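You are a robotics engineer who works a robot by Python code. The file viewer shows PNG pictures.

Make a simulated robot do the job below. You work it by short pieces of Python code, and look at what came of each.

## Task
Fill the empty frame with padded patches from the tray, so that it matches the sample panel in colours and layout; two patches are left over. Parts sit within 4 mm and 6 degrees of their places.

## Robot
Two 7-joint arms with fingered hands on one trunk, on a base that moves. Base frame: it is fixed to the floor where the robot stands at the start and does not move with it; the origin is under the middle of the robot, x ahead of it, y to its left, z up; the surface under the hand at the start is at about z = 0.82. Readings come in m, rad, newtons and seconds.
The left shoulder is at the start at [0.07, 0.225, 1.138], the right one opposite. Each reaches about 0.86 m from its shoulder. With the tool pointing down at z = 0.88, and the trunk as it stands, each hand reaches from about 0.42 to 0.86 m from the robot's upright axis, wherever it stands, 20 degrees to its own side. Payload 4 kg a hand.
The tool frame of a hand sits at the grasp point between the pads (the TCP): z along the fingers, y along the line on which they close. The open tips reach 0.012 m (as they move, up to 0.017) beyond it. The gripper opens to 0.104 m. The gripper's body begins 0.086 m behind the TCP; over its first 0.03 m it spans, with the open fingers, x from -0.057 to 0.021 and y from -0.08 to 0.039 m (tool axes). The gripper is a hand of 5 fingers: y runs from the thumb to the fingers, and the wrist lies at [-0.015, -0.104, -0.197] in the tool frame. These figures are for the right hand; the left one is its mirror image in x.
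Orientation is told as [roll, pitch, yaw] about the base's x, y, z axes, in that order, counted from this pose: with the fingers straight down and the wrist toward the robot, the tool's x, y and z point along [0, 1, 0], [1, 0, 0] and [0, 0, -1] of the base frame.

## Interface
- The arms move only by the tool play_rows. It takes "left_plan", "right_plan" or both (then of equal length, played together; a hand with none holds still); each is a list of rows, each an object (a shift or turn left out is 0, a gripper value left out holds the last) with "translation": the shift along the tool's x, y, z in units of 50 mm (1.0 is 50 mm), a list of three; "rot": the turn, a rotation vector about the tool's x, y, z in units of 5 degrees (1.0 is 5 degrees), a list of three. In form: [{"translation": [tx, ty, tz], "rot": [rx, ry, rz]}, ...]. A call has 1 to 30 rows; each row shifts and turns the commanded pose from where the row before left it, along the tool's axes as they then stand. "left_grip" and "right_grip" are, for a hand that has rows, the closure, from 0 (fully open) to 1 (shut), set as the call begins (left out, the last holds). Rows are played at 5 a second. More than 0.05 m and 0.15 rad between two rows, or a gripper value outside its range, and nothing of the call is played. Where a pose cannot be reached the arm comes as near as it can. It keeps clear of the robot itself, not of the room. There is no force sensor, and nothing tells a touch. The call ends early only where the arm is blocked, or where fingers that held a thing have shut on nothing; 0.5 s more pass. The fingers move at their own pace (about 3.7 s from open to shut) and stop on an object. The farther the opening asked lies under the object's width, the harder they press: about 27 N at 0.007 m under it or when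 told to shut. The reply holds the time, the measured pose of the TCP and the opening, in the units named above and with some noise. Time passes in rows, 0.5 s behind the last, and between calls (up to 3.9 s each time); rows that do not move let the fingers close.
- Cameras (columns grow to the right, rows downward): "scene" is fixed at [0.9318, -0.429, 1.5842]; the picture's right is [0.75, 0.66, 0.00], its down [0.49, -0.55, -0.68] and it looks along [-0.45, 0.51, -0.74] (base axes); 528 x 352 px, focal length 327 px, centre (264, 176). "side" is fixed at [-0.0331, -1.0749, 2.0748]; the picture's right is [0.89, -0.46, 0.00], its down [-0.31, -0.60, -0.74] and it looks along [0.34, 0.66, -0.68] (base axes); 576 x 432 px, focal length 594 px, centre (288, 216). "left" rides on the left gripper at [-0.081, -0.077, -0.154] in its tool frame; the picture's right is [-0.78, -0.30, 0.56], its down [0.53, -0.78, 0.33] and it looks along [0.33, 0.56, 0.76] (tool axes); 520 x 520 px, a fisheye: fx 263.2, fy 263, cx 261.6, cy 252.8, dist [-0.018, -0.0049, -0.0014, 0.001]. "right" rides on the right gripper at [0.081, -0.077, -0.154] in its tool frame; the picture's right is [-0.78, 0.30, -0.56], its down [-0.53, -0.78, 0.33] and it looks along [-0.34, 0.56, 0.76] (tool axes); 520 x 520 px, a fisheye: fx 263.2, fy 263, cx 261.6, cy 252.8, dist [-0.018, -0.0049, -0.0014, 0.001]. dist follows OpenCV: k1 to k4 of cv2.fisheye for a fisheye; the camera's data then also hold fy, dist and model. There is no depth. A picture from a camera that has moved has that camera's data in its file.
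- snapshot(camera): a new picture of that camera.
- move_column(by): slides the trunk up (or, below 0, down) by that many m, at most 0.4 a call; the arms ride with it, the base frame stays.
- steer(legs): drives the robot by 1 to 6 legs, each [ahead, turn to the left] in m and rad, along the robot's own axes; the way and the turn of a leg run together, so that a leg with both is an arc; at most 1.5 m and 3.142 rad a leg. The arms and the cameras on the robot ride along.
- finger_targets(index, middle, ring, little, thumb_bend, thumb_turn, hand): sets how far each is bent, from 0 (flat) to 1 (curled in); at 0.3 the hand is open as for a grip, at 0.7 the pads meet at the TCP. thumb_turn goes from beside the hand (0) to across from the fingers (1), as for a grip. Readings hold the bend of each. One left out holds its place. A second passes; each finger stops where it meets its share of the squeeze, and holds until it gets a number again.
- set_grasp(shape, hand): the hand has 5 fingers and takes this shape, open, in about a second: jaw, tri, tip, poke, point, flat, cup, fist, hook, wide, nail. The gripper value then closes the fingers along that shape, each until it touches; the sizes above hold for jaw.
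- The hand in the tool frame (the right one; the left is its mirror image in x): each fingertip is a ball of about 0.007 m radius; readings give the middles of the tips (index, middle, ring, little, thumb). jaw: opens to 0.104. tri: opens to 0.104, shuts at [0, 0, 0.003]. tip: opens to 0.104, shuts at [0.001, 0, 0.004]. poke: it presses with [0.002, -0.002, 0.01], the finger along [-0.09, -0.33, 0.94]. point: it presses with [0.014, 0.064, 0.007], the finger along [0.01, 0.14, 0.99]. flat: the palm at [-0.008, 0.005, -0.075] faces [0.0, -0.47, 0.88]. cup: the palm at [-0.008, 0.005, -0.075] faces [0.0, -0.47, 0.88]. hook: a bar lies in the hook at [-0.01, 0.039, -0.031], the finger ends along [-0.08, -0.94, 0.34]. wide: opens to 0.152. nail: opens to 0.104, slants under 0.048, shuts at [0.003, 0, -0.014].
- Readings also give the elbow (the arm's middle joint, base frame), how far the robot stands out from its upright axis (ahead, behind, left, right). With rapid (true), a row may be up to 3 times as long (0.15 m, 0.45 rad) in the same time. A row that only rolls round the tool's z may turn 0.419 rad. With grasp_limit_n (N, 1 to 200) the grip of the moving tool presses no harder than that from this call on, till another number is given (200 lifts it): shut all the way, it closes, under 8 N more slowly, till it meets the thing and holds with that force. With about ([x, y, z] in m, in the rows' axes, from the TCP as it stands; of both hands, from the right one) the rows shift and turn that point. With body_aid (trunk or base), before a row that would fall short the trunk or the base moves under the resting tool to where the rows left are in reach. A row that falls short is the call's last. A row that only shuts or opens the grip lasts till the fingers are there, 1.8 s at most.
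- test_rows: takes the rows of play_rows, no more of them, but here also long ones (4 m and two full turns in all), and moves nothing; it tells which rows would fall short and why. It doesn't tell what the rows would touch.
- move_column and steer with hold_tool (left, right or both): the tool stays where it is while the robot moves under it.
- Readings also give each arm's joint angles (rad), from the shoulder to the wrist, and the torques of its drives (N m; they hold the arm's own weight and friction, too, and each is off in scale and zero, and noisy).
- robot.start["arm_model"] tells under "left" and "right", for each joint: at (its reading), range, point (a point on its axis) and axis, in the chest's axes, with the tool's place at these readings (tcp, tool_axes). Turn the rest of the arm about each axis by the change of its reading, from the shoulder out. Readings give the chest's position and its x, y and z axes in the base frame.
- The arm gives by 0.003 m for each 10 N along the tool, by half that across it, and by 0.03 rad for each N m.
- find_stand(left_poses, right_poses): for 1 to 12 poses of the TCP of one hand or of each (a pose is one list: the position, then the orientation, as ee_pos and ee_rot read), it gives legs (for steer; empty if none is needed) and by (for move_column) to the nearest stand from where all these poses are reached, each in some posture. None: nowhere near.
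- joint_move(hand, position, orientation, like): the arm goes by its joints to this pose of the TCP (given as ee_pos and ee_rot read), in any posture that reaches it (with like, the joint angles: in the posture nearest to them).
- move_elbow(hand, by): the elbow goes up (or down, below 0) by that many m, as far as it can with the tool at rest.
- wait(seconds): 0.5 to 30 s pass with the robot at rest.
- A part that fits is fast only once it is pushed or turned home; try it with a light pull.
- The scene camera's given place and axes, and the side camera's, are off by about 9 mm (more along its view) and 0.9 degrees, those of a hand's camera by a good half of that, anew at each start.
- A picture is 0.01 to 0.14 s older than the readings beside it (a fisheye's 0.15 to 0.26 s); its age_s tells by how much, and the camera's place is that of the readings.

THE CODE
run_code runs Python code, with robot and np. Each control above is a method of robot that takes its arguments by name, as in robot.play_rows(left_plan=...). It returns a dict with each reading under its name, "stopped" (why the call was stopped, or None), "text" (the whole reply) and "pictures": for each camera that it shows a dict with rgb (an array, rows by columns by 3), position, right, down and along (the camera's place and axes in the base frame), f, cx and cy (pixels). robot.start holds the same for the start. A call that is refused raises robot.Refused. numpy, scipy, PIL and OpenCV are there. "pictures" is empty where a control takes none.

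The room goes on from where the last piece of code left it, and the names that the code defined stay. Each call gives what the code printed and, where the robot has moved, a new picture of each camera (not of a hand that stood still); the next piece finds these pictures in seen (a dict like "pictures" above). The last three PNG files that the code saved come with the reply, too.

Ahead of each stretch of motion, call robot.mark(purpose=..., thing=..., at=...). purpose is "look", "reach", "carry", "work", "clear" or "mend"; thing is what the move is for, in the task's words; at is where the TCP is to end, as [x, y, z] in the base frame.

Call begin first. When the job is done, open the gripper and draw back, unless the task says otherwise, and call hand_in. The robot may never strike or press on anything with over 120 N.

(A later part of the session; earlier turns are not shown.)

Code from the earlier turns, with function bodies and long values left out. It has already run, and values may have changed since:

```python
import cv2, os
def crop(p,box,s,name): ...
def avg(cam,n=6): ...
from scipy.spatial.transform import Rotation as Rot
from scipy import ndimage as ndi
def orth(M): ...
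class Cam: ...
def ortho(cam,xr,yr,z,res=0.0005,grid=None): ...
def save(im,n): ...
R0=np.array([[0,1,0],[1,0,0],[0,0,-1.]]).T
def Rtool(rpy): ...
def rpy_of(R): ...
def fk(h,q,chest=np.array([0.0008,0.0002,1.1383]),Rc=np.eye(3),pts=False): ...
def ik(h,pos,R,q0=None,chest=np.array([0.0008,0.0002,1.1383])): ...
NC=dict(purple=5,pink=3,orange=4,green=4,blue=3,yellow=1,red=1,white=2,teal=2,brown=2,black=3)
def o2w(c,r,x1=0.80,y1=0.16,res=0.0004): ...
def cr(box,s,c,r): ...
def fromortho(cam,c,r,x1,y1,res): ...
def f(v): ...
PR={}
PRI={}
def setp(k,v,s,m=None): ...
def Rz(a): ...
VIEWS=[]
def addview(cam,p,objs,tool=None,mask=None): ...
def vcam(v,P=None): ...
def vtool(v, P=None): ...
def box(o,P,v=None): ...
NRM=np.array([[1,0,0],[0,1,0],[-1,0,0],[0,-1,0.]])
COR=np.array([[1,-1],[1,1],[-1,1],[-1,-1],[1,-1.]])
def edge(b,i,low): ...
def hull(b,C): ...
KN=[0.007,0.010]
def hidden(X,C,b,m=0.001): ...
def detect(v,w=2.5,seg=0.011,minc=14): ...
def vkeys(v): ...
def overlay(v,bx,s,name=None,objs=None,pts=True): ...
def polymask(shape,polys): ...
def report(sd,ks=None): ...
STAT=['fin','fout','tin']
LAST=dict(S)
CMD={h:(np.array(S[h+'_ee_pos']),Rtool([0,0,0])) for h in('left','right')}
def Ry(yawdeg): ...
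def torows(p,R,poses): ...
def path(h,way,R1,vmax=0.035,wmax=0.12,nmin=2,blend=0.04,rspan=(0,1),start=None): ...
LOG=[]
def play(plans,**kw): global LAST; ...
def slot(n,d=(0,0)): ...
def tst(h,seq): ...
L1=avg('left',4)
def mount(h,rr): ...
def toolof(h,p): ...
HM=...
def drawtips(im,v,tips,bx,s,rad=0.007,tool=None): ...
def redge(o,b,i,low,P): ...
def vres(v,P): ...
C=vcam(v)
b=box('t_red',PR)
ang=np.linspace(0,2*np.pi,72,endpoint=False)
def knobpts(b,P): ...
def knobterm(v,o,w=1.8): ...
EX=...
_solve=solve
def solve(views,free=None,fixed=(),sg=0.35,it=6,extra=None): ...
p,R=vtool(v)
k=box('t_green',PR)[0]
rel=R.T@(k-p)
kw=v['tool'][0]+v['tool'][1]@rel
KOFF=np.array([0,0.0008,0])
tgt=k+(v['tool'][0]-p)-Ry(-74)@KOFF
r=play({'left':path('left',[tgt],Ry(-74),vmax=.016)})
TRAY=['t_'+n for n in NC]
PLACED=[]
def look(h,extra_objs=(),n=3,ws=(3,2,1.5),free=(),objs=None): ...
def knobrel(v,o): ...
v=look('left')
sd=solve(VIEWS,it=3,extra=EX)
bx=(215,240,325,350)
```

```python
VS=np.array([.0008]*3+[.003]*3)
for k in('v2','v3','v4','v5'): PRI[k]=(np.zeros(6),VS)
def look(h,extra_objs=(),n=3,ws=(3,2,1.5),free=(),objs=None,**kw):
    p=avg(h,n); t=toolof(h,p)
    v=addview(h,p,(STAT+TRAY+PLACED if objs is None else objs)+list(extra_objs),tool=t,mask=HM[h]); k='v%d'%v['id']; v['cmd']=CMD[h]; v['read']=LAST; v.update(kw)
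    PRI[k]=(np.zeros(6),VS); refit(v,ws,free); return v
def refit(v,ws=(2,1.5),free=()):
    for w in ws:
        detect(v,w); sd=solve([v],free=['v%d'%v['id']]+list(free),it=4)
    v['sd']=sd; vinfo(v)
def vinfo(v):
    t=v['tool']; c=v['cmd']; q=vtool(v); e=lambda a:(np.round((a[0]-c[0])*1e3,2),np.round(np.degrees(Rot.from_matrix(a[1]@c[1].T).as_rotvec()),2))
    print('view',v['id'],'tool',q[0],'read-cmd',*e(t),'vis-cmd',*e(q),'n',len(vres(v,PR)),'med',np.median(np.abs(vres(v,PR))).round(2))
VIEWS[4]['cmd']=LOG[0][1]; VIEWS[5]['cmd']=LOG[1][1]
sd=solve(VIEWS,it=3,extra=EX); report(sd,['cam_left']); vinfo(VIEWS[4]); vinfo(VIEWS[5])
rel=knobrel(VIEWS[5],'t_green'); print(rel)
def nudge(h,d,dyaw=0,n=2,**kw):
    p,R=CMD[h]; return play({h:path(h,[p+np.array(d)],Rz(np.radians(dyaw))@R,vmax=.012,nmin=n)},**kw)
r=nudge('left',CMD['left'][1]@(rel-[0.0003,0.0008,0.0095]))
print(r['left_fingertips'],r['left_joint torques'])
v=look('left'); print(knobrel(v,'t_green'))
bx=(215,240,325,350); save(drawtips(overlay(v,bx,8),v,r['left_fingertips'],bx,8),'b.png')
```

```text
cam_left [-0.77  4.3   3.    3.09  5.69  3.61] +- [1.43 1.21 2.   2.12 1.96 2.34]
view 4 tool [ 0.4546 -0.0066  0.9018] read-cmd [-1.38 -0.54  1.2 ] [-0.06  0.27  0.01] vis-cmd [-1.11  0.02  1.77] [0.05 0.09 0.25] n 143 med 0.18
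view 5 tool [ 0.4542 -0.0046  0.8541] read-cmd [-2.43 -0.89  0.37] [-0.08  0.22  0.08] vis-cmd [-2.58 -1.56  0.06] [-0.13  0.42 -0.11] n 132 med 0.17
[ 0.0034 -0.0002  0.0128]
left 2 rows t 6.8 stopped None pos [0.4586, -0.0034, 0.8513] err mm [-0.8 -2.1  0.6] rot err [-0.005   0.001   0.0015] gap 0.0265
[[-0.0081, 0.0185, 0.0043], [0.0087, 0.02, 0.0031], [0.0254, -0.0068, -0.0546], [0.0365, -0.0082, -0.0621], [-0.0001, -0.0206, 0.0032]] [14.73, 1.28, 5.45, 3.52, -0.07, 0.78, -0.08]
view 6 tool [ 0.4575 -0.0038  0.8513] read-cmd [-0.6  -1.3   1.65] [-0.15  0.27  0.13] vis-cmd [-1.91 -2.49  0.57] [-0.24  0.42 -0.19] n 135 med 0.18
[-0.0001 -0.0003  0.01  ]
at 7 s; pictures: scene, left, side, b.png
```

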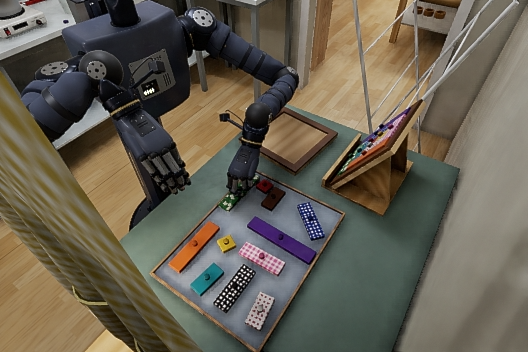

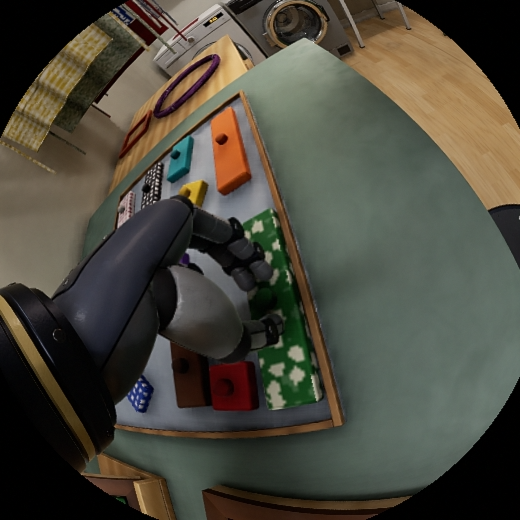

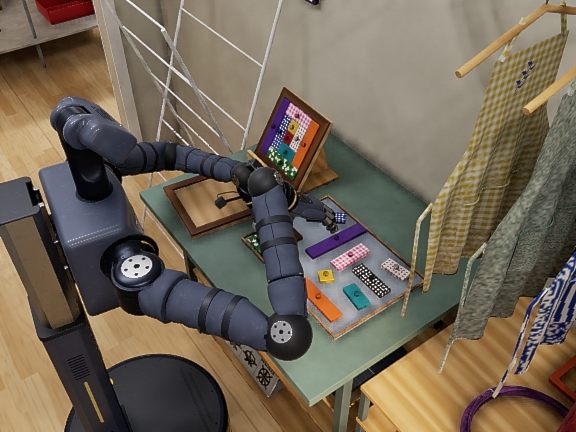

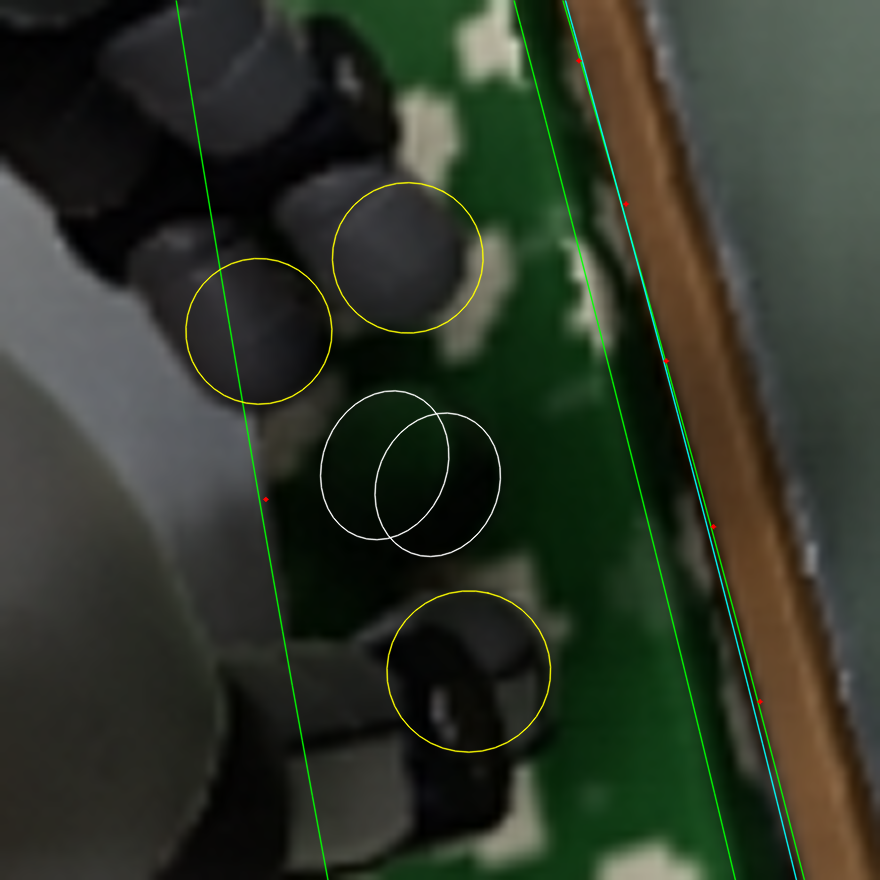

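```python
r=nudge('left',CMD['left'][1]@np.array([-0.0003,-0.0008,0.0015]),n=1)
print(r['left_fingertips'],r['left_joint torques'])
v=look('left'); print(knobrel(v,'t_green'))
r=play({'left':[CMD['left']]},left_grip=1.0,grasp_limit_n=10)
print(r['left_fingertips'],r['left_joint torques'],r['left_bend'])
def tohand(v,o,k):
    p,R=vtool(v); B=R@R0.T; c,Rb,_,_=box(o,PR,v); M=B.T@Rb; n=M[:,2]
    setp(k,np.r_[B.T@(c-p),-n[1],n[0],np.arctan2(M[1,0],M[0,0])],[.003,.003,.002,.03,.03,.1])
tohand(v,'t_green','h_green_0'); TRAY.remove('t_green'); print(PR['h_green_0'])
v=look('left',['h_green_0'],free=['h_green_0']); report(v['sd'])
bx=(215,195,345,425); save(np.hstack([drawtips(overlay(v,bx,5),v,r['left_fingertips'],bx,5),overlay(v,bx,5,objs=[],pts=False)]),'b.png')
```

```text
left 1 rows t 7.5 stopped None pos [0.4591, -0.0021, 0.8514] err mm [ 0.2 -1.5  2.2] rot err [-0.004   0.      0.0035] gap 0.0252
[[-0.0081, 0.0185, 0.0043], [0.0081, 0.0197, 0.0046], [0.0254, -0.0068, -0.0546], [0.0365, -0.0082, -0.0621], [-0.0005, -0.0198, 0.0031]] [13.02, 0.93, 4.45, 2.28, -0.06, 0.36, -0.12]
view 7 tool [ 0.4577 -0.0028  0.8513] read-cmd [-0.72 -2.1   2.56] [-0.18  0.17  0.12] vis-cmd [-1.2  -2.25  2.07] [-0.22  0.29 -0.11] n 136 med 0.17
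[-0.0006  0.0005  0.01  ]
left 1 rows t 9.2 stopped None pos [0.4585, -0.0023, 0.8532] err mm [-0.4 -1.7  4. ] rot err [-0.004  -0.005   0.0045] gap 0.0077
[[-0.0092, 0.01, 0.0048], [0.0084, 0.0095, 0.0033], [0.0247, -0.0077, -0.0602], [0.0367, -0.0082, -0.0658], [0.0003, -0.011, 0.0032]] [12.5, 1.99, 3.88, 2.71, -0.13, 0.17, -0.18] [0.67, 0.69, 0.98, 1.0, 0.67, 1.0]
[ 0.0005 -0.0006 -0.01    0.0059  0.0023  2.9917]
view 8 tool [ 0.4577 -0.003   0.8514] read-cmd [-0.38 -1.53  2.83] [-0.24  0.16  0.14] vis-cmd [-1.27 -2.41  2.17] [-0.35  0.35 -0.12] n 143 med 0.15
v8 [ 0.36 -0.04  0.35  4.3   3.86  0.99] +- [0.25 0.29 0.2  0.81 0.98 0.63]
h_green_0 [   0.04   -1.91   -9.3    18.93   11.43 3003.93] +- [ 0.22  0.26  0.64 24.44 12.98  4.84]
at 9 s; pictures: scene, left, side, b.png
```

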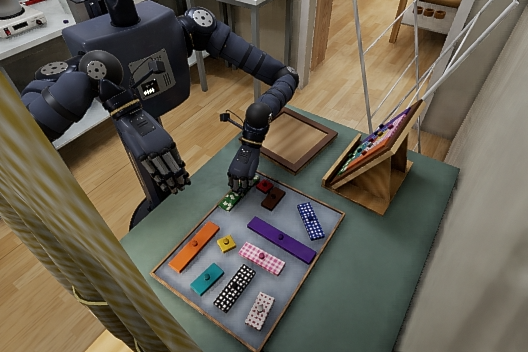

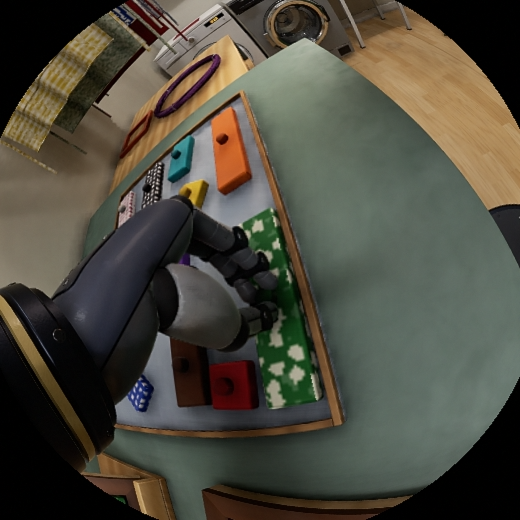

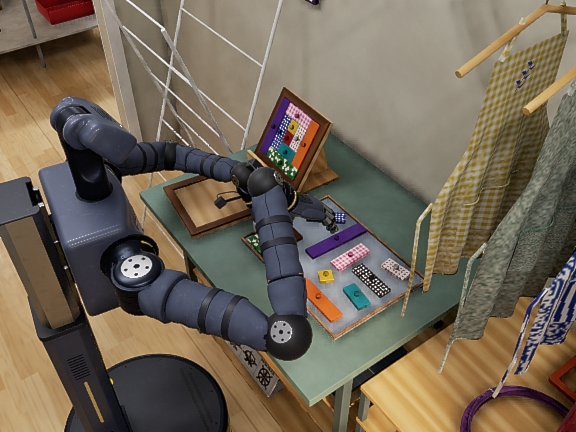

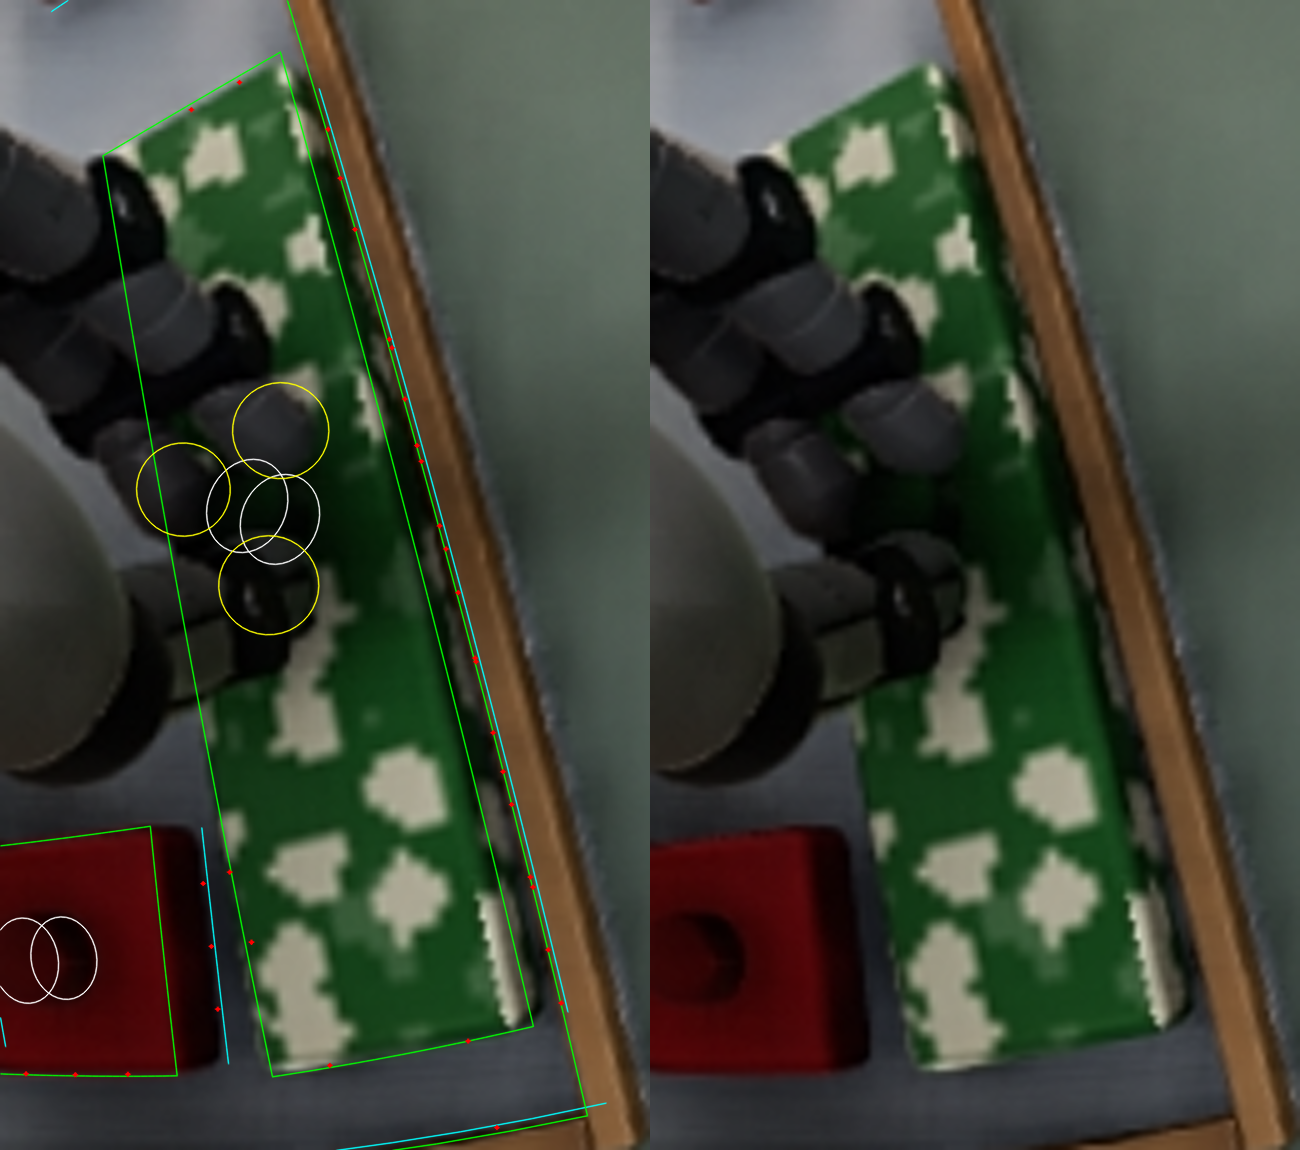

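```python
HMS={'left':polymask((520,520),[[(0,275),(50,290),(100,235),(140,200),(182,190),(242,221),(252,236),(254,248),(266,248),(274,268),(283,280),(281,292),(270,296),(283,310),(280,325),(271,334),(251,342),(232,357),(200,353),(160,340),(120,420),(115,460),(80,480),(0,400)]])}
HMO={'left':HM['left']}
for D in(HMS,HMO): D['right']=ndi.binary_dilation(np.roll(D['left'][:,::-1],4,1),iterations=4)
a=CMD['left'][0]; b=slot('green',(0.0015,0.0015))
robot.mark(purpose='carry',thing='green flowered patch',at=[float(b[0]),float(b[1]),0.86])
r=play({'left':path('left',[np.r_[a[:2],0.90],np.r_[b,0.895],np.r_[b,0.876]],Ry(-80.6),vmax=.03,blend=.03,rspan=(.15,.9))})
print(r['left_fingertips'],r['left_joint torques'])
HM['left']=HMS['left']
tohand(VIEWS[7],'t_green','h_green_1')
v=look('left',['h_green_1'],free=['h_green_1']); report(v['sd'])
overlay(v,(100,60,450,520),3,'a.png');
```

```text
left 19 rows t 13.4 stopped None pos [0.3326, 0.2652, 0.8761] err mm [-1.4 -1.   0.1] rot err [-0.003   0.003   0.0037] gap 0.0077
[[-0.0083, 0.0102, 0.0037], [0.0089, 0.0099, 0.0032], [0.0252, -0.0055, -0.0649], [0.0368, -0.0061, -0.0701], [0.0014, -0.0097, 0.0027]] [6.55, 7.75, 4.77, 1.09, 0.43, 0.68, -0.11]
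view 9 tool [0.3322 0.2663 0.8755] read-cmd [-0.8   0.3   0.25] [0.13 0.07 0.17] vis-cmd [-1.78  0.03 -0.47] [-0.08  0.39 -0.1 ] n 187 med 0.12
v9 [ 0.25  0.81  0.07  6.51  4.77 -0.72] +- [0.2  0.25 0.17 0.67 0.62 0.5 ]
h_green_1 [   0.35   -0.85   -9.29    5.85   -2.28 2958.12] +- [ 0.21  0.24  0.57 22.67 14.33  5.32]
at 13 s; pictures: scene, left, side, a.png
```

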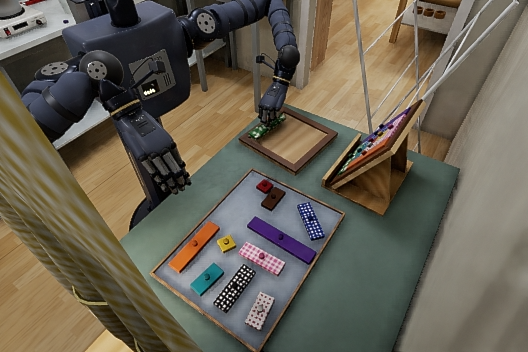

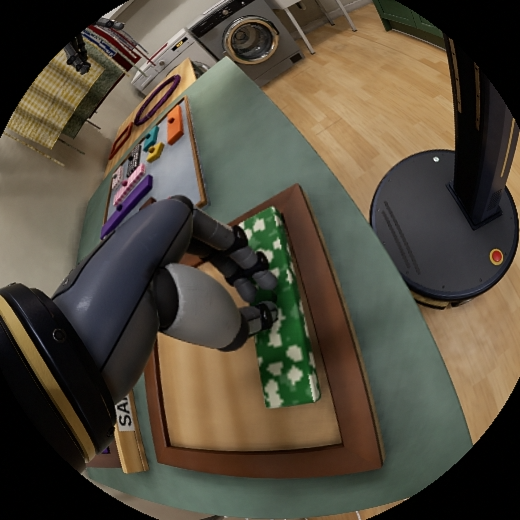

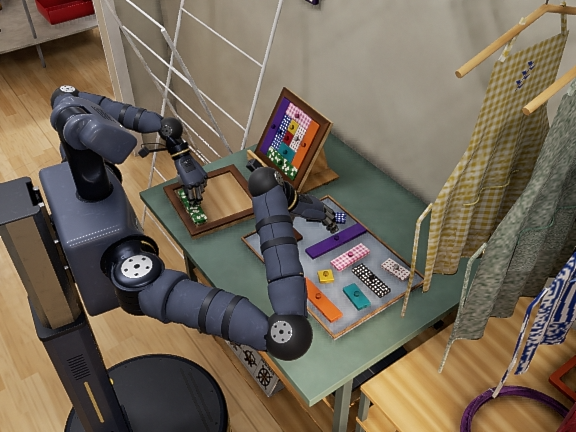

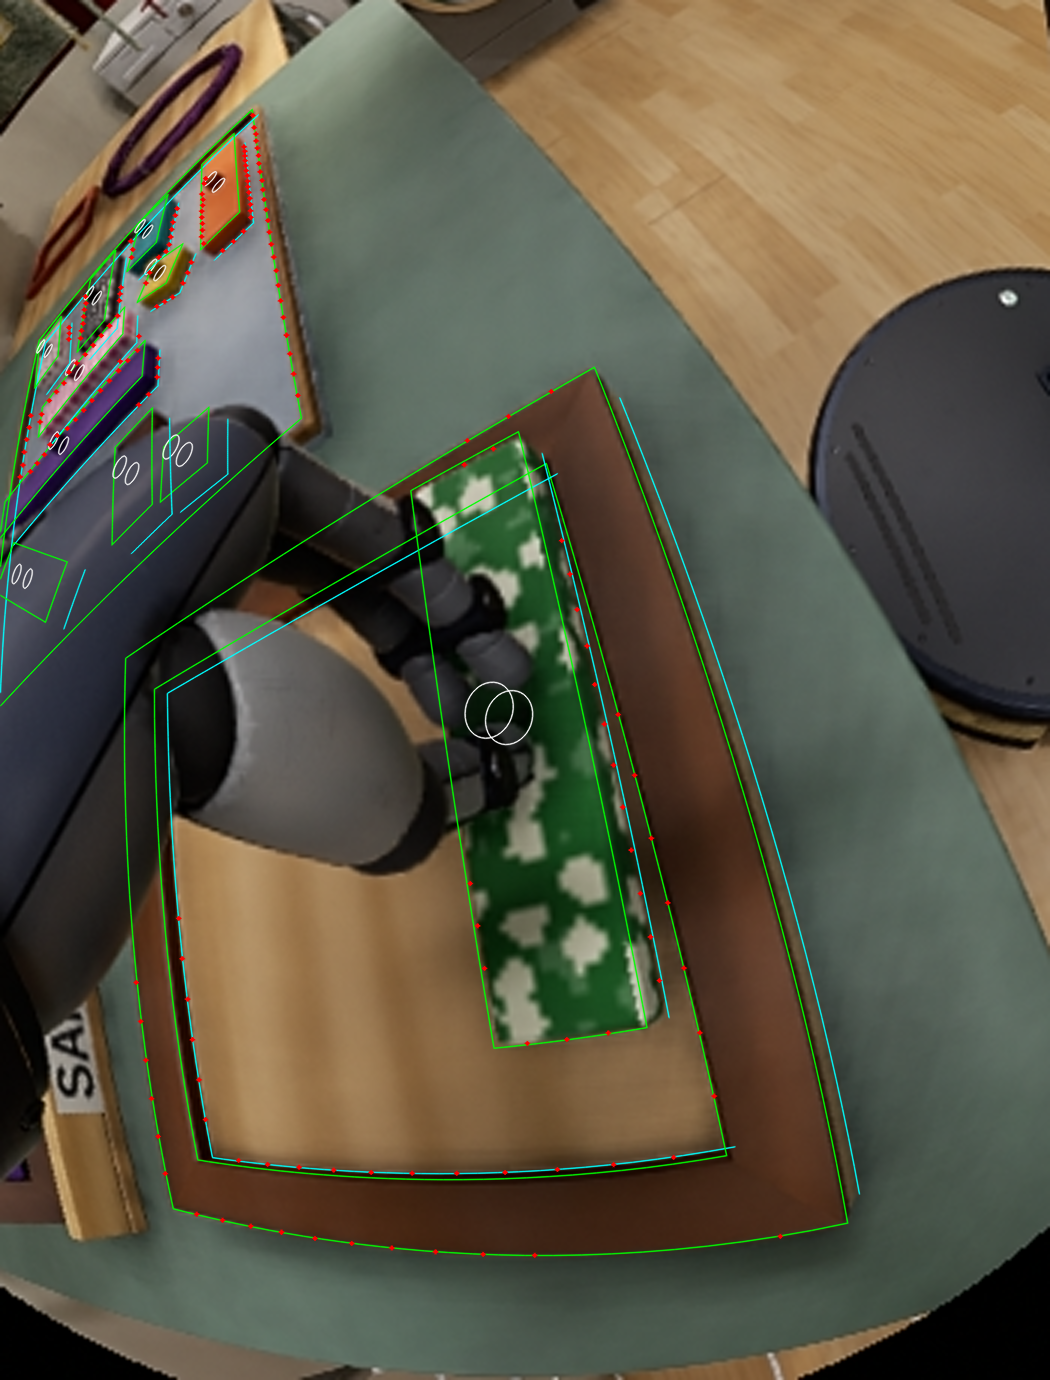

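```python
_vtool=vtool
def vtool(v,P=None): return _vtool(v.get('tv',v),P)
def vkeys(v):
    k=['cam_'+v['cam'],'v%d'%v['id'],'geo','frame','tray']+[o for o in v['objs'] if '_' in o]
    if 'tv' in v: k+=['cam_'+v['tv']['cam'],'v%d'%v['tv']['id']]
    return list(dict.fromkeys(k))
def armmask(C,shape,hands=('left','right')):
    m=np.zeros(shape[:2],np.uint8)
    for h in hands:
        p,R,J=fk(h,LAST[h+'_joint angles'],np.array(LAST['chest position']),np.array(LAST['chest axes']).T,True); sx=1 if h=='right' else -1
        T=lambda x,y,z:p+R@np.array([sx*x,y,z]); tp=[p+R@np.array(t) for t in LAST[h+'_fingertips']]
        caps=[(J[1],J[3],.062),(J[3],J[5],.052),(J[5],T(-.015,-.06,-.14),.046),(T(-.015,-.06,-.14),T(-.017,.005,-.085),.04),(T(-.015,-.07,-.15),T(.085,-.085,-.165),.022)]
        for x,t in zip((.012,-.008),tp[:2]): mid=T(x,(R.T@(t-p))[1]*.6+.03,-.03); caps+=[(T(x,.025,-.07),mid,.012),(mid,t,.011)]
        caps+=[(T(-.03,.025,-.07),T(-.03,.02,-.03),.013),(T(-.046,.02,-.07),T(-.046,.015,-.04),.013),(T(0,-.03,-.09),T(0,-.035,-.04),.019),(T(0,-.035,-.04),tp[4],.012)]
        for a,b,rad in caps:
            for t in np.linspace(0,1,25):
                X=a+(b-a)*t; d=(X-C.pos)@C.R[:,2] if not C.fish else np.linalg.norm(X-C.pos)*.85
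                if d>0.05: u=C.proj(X); cv2.circle(m,(int(u[0]),int(u[1])),int(rad*C.f/d*1.05+1.5),1,-1)
    return m>0
def detect(v,w=2.5,seg=0.011,minc=9):
    C=vcam(v); im=v['im']; H,W=im.shape[:2]; M=[]; B={o:box(o,PR,v) for o in v['objs']}
    for o in v['objs']:
        b=B[o]; inner=o in('fin','tin'); pt='_' in o; px=np.linalg.norm(b[0]-C.pos)/C.f
        near=[oo for oo in B if oo!=o and '_' in oo and (not pt or np.linalg.norm(B[oo][0]-b[0])<B[oo][2][0]+b[2][0]+.08)]
        for i in range(4):
            n=b[1]@NRM[i]*(-1 if inner else 1); P0,P1=edge(b,i,0); low=int(n@(C.pos-P0)>0)
            if (low and o=='fout') or (o,i) in v.get('skip',()): continue
            P0,P1,rr=redge(o,b,i,low,PR); nw=np.cross(P0-C.pos,P1-C.pos); nw/=np.linalg.norm(nw); P0=P0+rr*nw; P1=P1+rr*nw
            L=np.linalg.norm(P1-P0); e=max(0.001,px) if pt else 0.006
            Lp=np.linalg.norm(np.diff(C.proj(P0+np.linspace(0,1,6)[:,None]*(P1-P0)),axis=0),axis=1).sum()
            ns=max(1,int(round(Lp*(1-2*e/L)/(7 if C.fish else 5)))); ts=np.linspace(e/L,1-e/L,ns+1); U=[]
            for a,bb in zip(ts[:-1],ts[1:]):
                t=np.linspace(a,bb,15); X=P0+t[:,None]*(P1-P0); u=C.proj(X)
                if u.min()<6 or u[:,0].max()>W-7 or u[:,1].max()>H-7: continue
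                if C.fish and np.hypot(u[:,0]-C.cx,u[:,1]-C.cy).max()>277: continue
                if v['mask'] is not None and v['mask'][u[:,1].round().astype(int),u[:,0].round().astype(int)].any(): continue
                px=np.linalg.norm(X[7]-C.pos)/C.f; sgn=-1 if inner else 1
                if any(hidden(X[j]+nw*sgn*px*k,C,B[oo],0) for oo in near for j in(0,14) for k in((-1.5,2) if (low or not pt or oo[0]!=o[0]) else (-1.5,0))): continue
                if pt and not low and any(hidden(X[j],C,(b[0],b[1],np.zeros(2),0),1.5*px) for j in(0,7,14)): continue
                if pt and low:
                    bad=False
                    for w_ in('fin','tin'):
                        bi=box(w_,PR,v)
                        if X[7,2]<bi[0][2] and (np.abs((b[0]-bi[0])@bi[1])[:2]<bi[2]).all():
                            bad|=(np.abs(((C.onz(u[7],bi[0][2])-bi[0])@bi[1])[:2])>bi[2]-2.5*px).any()
                    if bad: continue
                d=u[-1]-u[0]; d/=np.linalg.norm(d); nn=np.array([-d[1],d[0]])
                s=np.arange(-w-2,w+2.01,0.125); G=u[None]+s[:,None,None]*nn
                pr=cv2.remap(im,G[...,0].astype(np.float32),G[...,1].astype(np.float32),cv2.INTER_CUBIC)
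                g=np.sqrt((ndi.gaussian_filter1d(pr,4,axis=0,order=1,mode='nearest')**2).sum(2)).mean(1)*8
                ok=np.where(np.abs(s)<=w)[0]; j=ok[g[ok].argmax()]
                if j in(ok[0],ok[-1]) or g[j]<minc: continue
                dd=.5*(g[j-1]-g[j+1])/(g[j-1]-2*g[j]+g[j+1]); U.append(u[7]+(s[j]+dd*.125)*nn)
            if U: M.append((o,i,low,np.array(U)))
    v['meas']=M; v['rays']=[v['C'].ray(m[3])@v['C'].R for m in M]
def fixedviews(tv,objs,cs=('scene','side')):
    out=[]
    for c in cs:
        p=avg(c,2); v=addview(c,p,objs)
        if tv is not None: v['tv']=tv
        v['mask']=armmask(vcam(v),p['rgb'].shape); detect(v,1.2); out.append(v)
    return out
def inframe(o,v=None,show=True):
    F=PR['frame']; c,R,hs,h=box(o,PR,v); Q=Rz(F[2]); O=np.r_[F[:2],F[3]-F[6]]; M=Q.T@R; bc=Q.T@(c-R[:,2]*h-O)
    yaw=(np.degrees(np.arctan2(M[1,0],M[0,0]))+45)%90-45; K=np.array([Q.T@(edge((c,R,hs,h),i,1)[0]-O) for i in range(4)])
    if show: print(o,'bottom centre',np.round(bc*1e3,2),'yaw %.2f'%yaw,'tilt',np.round(np.degrees(M[:2,2]),1),'x',np.round([K[:,0].min()*1e3,K[:,0].max()*1e3],1),'y',np.round([K[:,1].min()*1e3,K[:,1].max()*1e3],1),'z',np.round([K[:,2].min()*1e3,K[:,2].max()*1e3],1),'wall %.2f'%(F[4]*500))
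    return bc,yaw
v=VIEWS[9]; fv=fixedviews(v,['fin','fout','h_green_1'])
CAL=[VIEWS[i] for i in(0,1,2,3,4,5,7,9)]+fv
for u in CAL: detect(u,1.5)
sd=solve(CAL,it=5,extra=EX); report(sd,['geo','knob','frame','cam_left','h_green_1']); inframe('h_green_1',v); vinfo(v)
overlay(v,(130,170,400,490),4,'a.png'); save(np.hstack([overlay(fv[0],(230,90,345,180),7),overlay(fv[1],(155,155,270,245),7)]),'b.png')
```

```text
geo [ 39.89   0.9   13.73 827.78   2.38] +- [0.09 0.13 0.21 1.63 0.21]
knob [6.79 8.83 0.24] +- [0.09 0.5  0.64]
frame [411.42 285.63  17.11 844.74 201.14 251.63   7.48  12.  ] +- [0.81 0.92 2.   1.62 0.42 0.53 0.25 6.  ]
cam_left [-0.5   4.01  2.95  3.3   7.02  3.54] +- [1.02 0.98 1.32 1.7  1.52 1.9 ]
h_green_1 [   0.24   -1.17   -9.69   10.77  -12.8  2954.56] +- [ 0.89  0.83  1.56 17.79  9.79  4.3 ]
h_green_1 bottom centre [-80.45 -18.93  15.46] yaw -2.30 tilt [-0.4  0.7] x [-103.1  -57.8] y [-99.   61.1] z [14.4 16.5] wall 100.57
view 9 tool [0.3324 0.2659 0.8761] read-cmd [-0.8   0.3   0.25] [0.13 0.07 0.17] vis-cmd [-1.63 -0.31  0.14] [-0.05  0.34 -0.01] n 195 med 0.09
at 13 s; pictures: a.png, b.png
```

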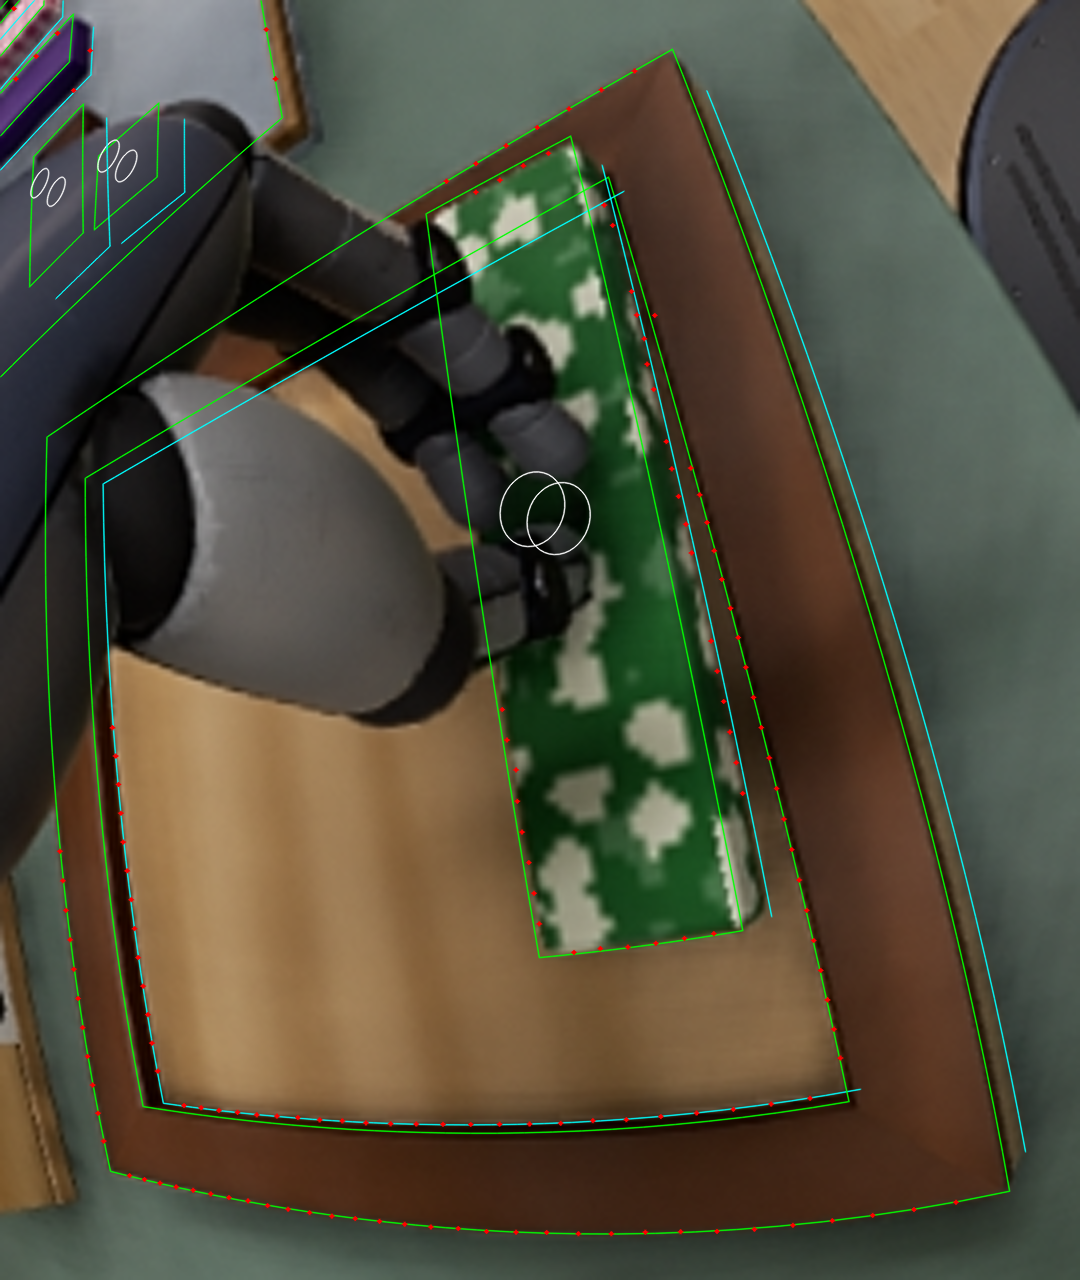

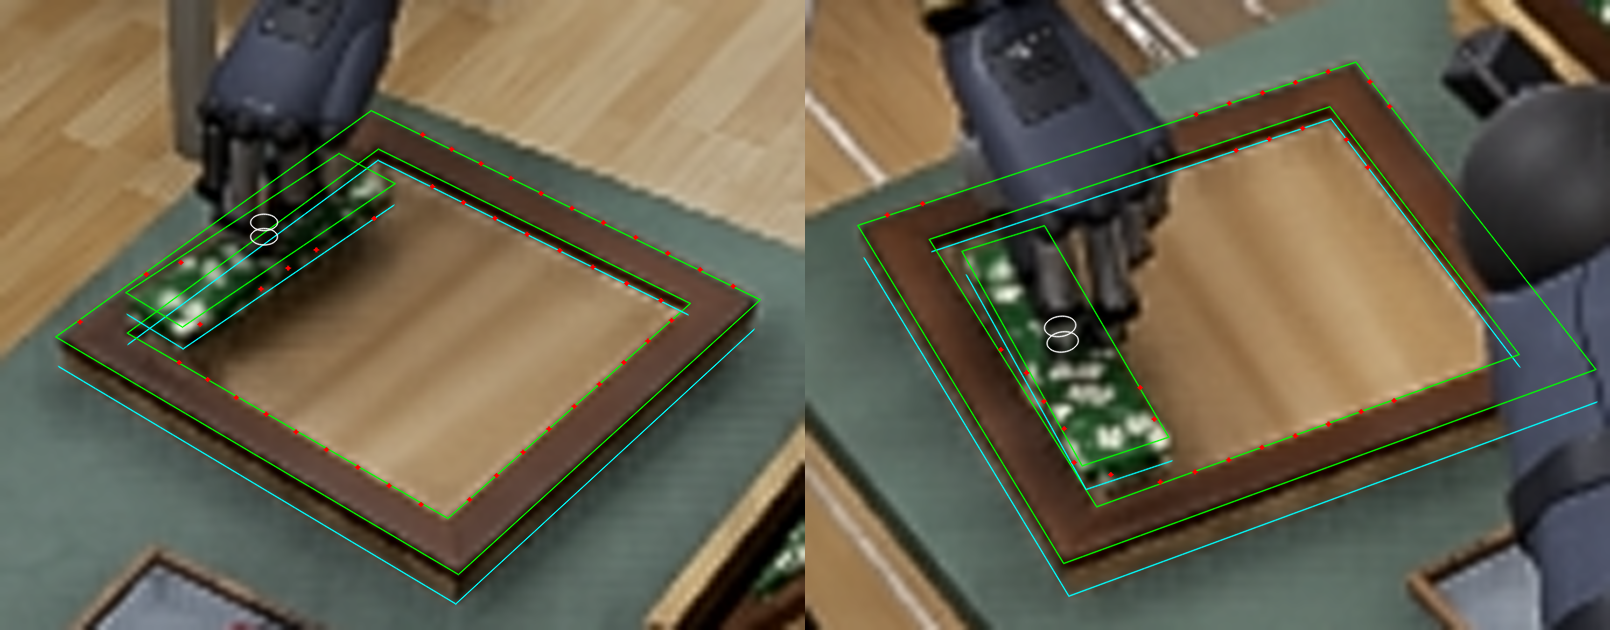

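```python
def lower(h,o,v,xy,z,via=None,yawt=0.,level=False,**kw):
    bc,yaw=inframe(o,v,False); p,R=CMD[h]; Q=Rz(PR['frame'][2]); D=Rz(np.radians(yawt-yaw))
    c,Rb,_,th=box(o,PR,v)
    if level: D=D@Rot.from_rotvec(np.cross(Rb[:,2],[0,0,1])*level).as_matrix()
    arm=c-Rb[:,2]*th-vtool(v)[0]; d=Q@(np.r_[xy,z]*1e-3-bc)-(D@arm-arm); print('move',np.round(d*1e3,2),'yaw %.2f'%(yawt-yaw))
    if via is None: pl=path(h,[p+d],D@R,vmax=.006,nmin=2)
    else:
        m=p+d+[0,0,(via-z)*1e-3]; pl=[((p+m)/2,Rot.from_rotvec(Rot.from_matrix(D).as_rotvec()/2).as_matrix()@R),(m,D@R)]; pl+=path(h,[p+d],D@R,vmax=.004,start=pl[-1])
    return play({h:pl},**kw)
def held(h,n,objs=None,ws=(2.5,1.5),show=True):
    i=max(int(k.split('_')[2]) for k in PR if k.startswith('h_'+n+'_')); k='h_%s_%d'%(n,i+1); old=PR['h_%s_%d'%(n,i)]
    setp(k,old,[.002,.002,.001,.03,.03,.1],np.r_[old[:2],-.01,0,0,old[5]])
    v=look(h,[k],free=[k],objs=objs,ws=ws); fv=fixedviews(v,['fin','fout',k]+PLACED); v['fv']=fv
    sd=solve([v]+fv,free=['v%d'%v['id'],k],it=4); report(sd,[k]); inframe(k,v)
    if show:
        bx=(130,150,400,490) if h=='left' else (120,150,390,490)
        save(np.hstack([overlay(v,bx,3),overlay(v,bx,3,objs=[],pts=False)]),'a.png')
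    return v,k
r=lower('left','h_green_1',v,(-79,-19),2.0,via=11)
v,k=held('left','green')
```

```text
move [  1.43  -0.   -13.46] yaw 2.30
left 6 rows t 14.9 stopped None pos [0.3344, 0.2664, 0.8621] err mm [-1.   0.2 -0.4] rot err [-0.003   0.002  -0.0005] gap 0.0076
view 12 tool [0.3343 0.2653 0.8632] read-cmd [-1.2  -1.57 -0.56] [-0.02  0.15 -0.1 ] vis-cmd [-1.16 -0.91  0.68] [-0.09  0.36 -0.16] n 180 med 0.09
h_green_2 [   0.2    -0.52  -10.1   -19.73  -25.   2951.58] +- [ 0.16  0.4   0.37 19.85  9.34  6.25]
h_green_2 bottom centre [-78.29 -19.7    2.12] yaw -0.30 tilt [1.2 1.7] x [-98.2 -58.4] y [-99.1  59.7] z [-0.7  4.9] wall 100.57
at 15 s; pictures: scene, left, side, a.png
```

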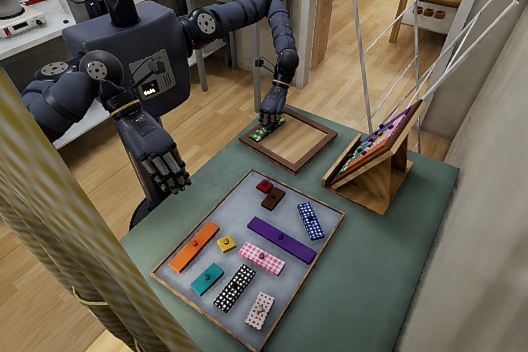

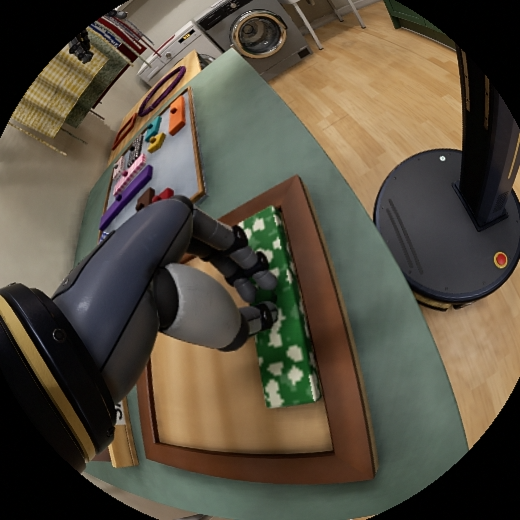

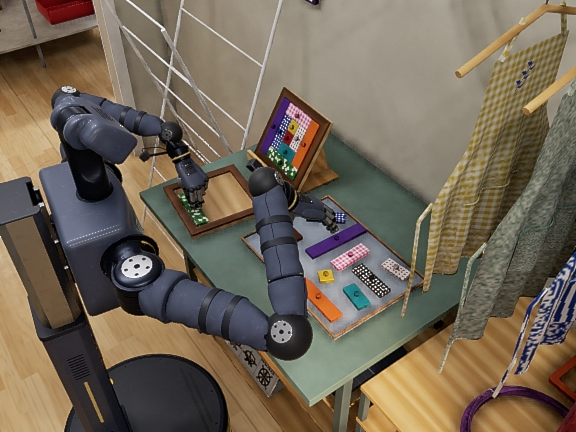

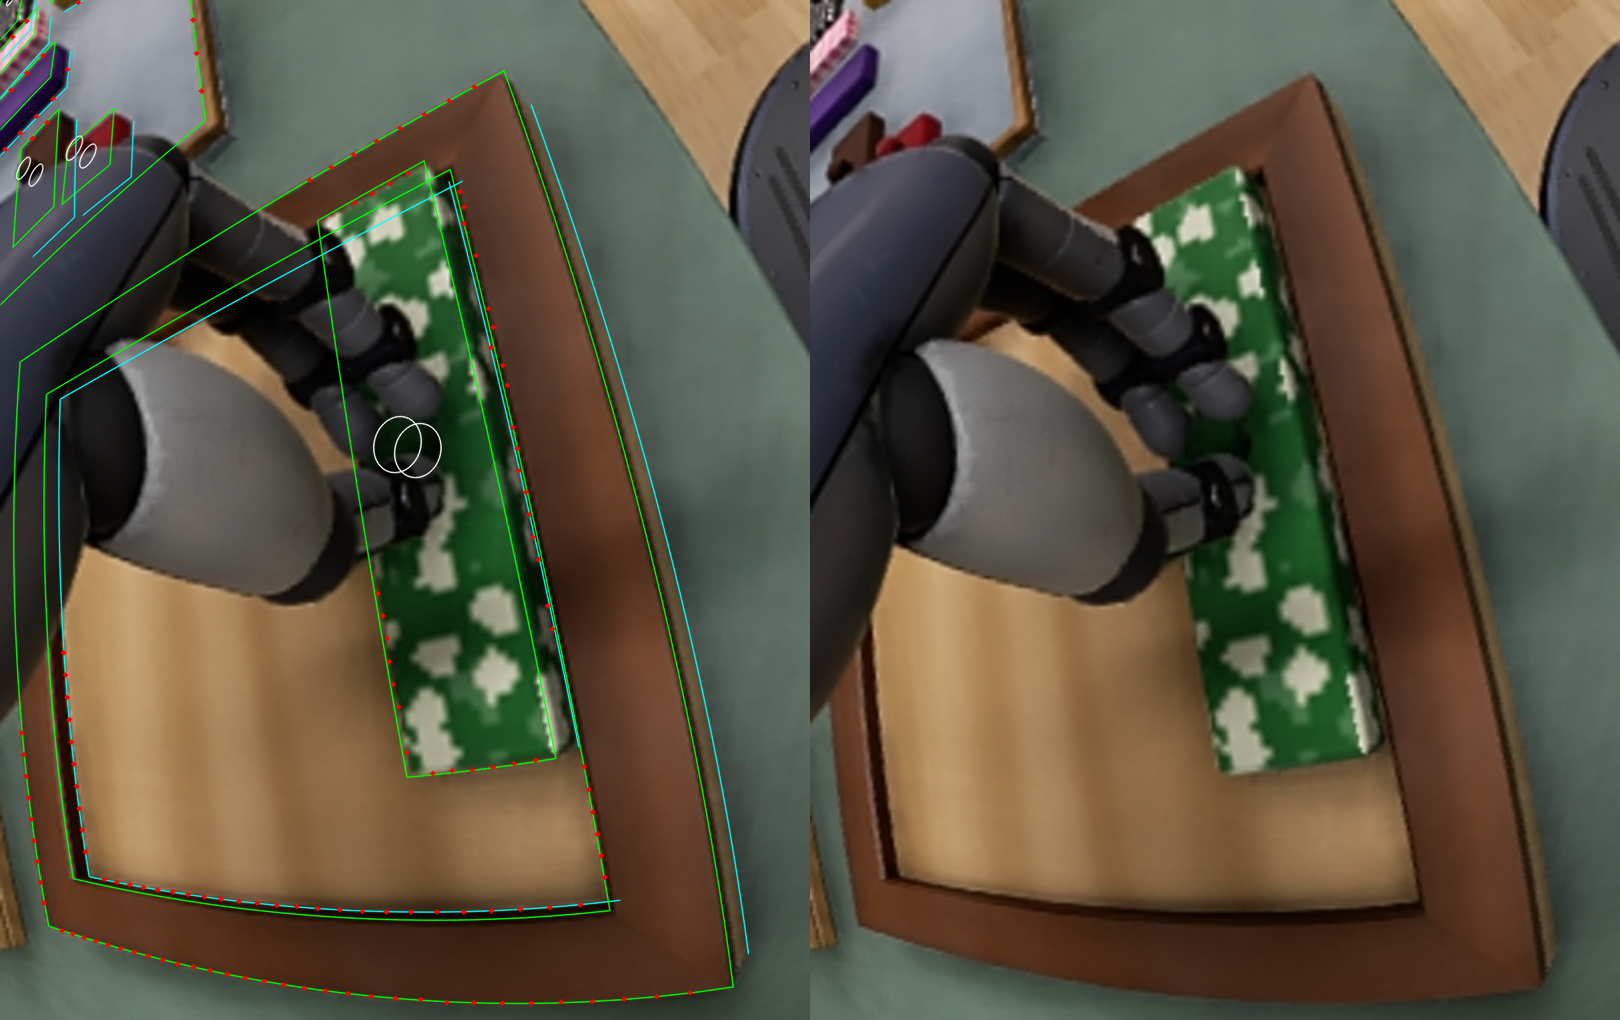

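```python
r=lower('left',k,v,(-81.0,-21.0),0.0,yawt=-0.1); print(r['left_joint torques'],r['left_fingertips'])
v,k=held('left','green')
```

```text
move [-2.69 -1.35 -2.12] yaw 0.20
left 2 rows t 15.6 stopped None pos [0.3317, 0.2651, 0.8609] err mm [-1.   0.2  0.5] rot err [ 0.      0.004  -0.0041] gap 0.0077
[4.24, 8.35, 3.55, 2.82, 0.46, -0.03, 0.01] [[-0.0082, 0.01, 0.0046], [0.0089, 0.0099, 0.0032], [0.0252, -0.0055, -0.0649], [0.0368, -0.0061, -0.0701], [0.0011, -0.0112, 0.0031]]
view 15 tool [0.3326 0.2661 0.8617] read-cmd [-0.36  0.36  1.35] [ 0.1   0.02 -0.23] vis-cmd [-0.13  1.18  1.28] [-0.06  0.3  -0.34] n 175 med 0.07
h_green_3 [   0.26   -0.58   -9.83   -6.05  -12.46 2948.03] +- [ 0.15  0.36  0.35 19.8   8.65  5.78]
h_green_3 bottom centre [-79.81 -18.78   0.87] yaw -0.49 tilt [0.5 0.8] x [-100.   -59.6] y [-98.3  60.7] z [-0.4  2.2] wall 100.57
at 16 s; pictures: scene, side, a.png
```

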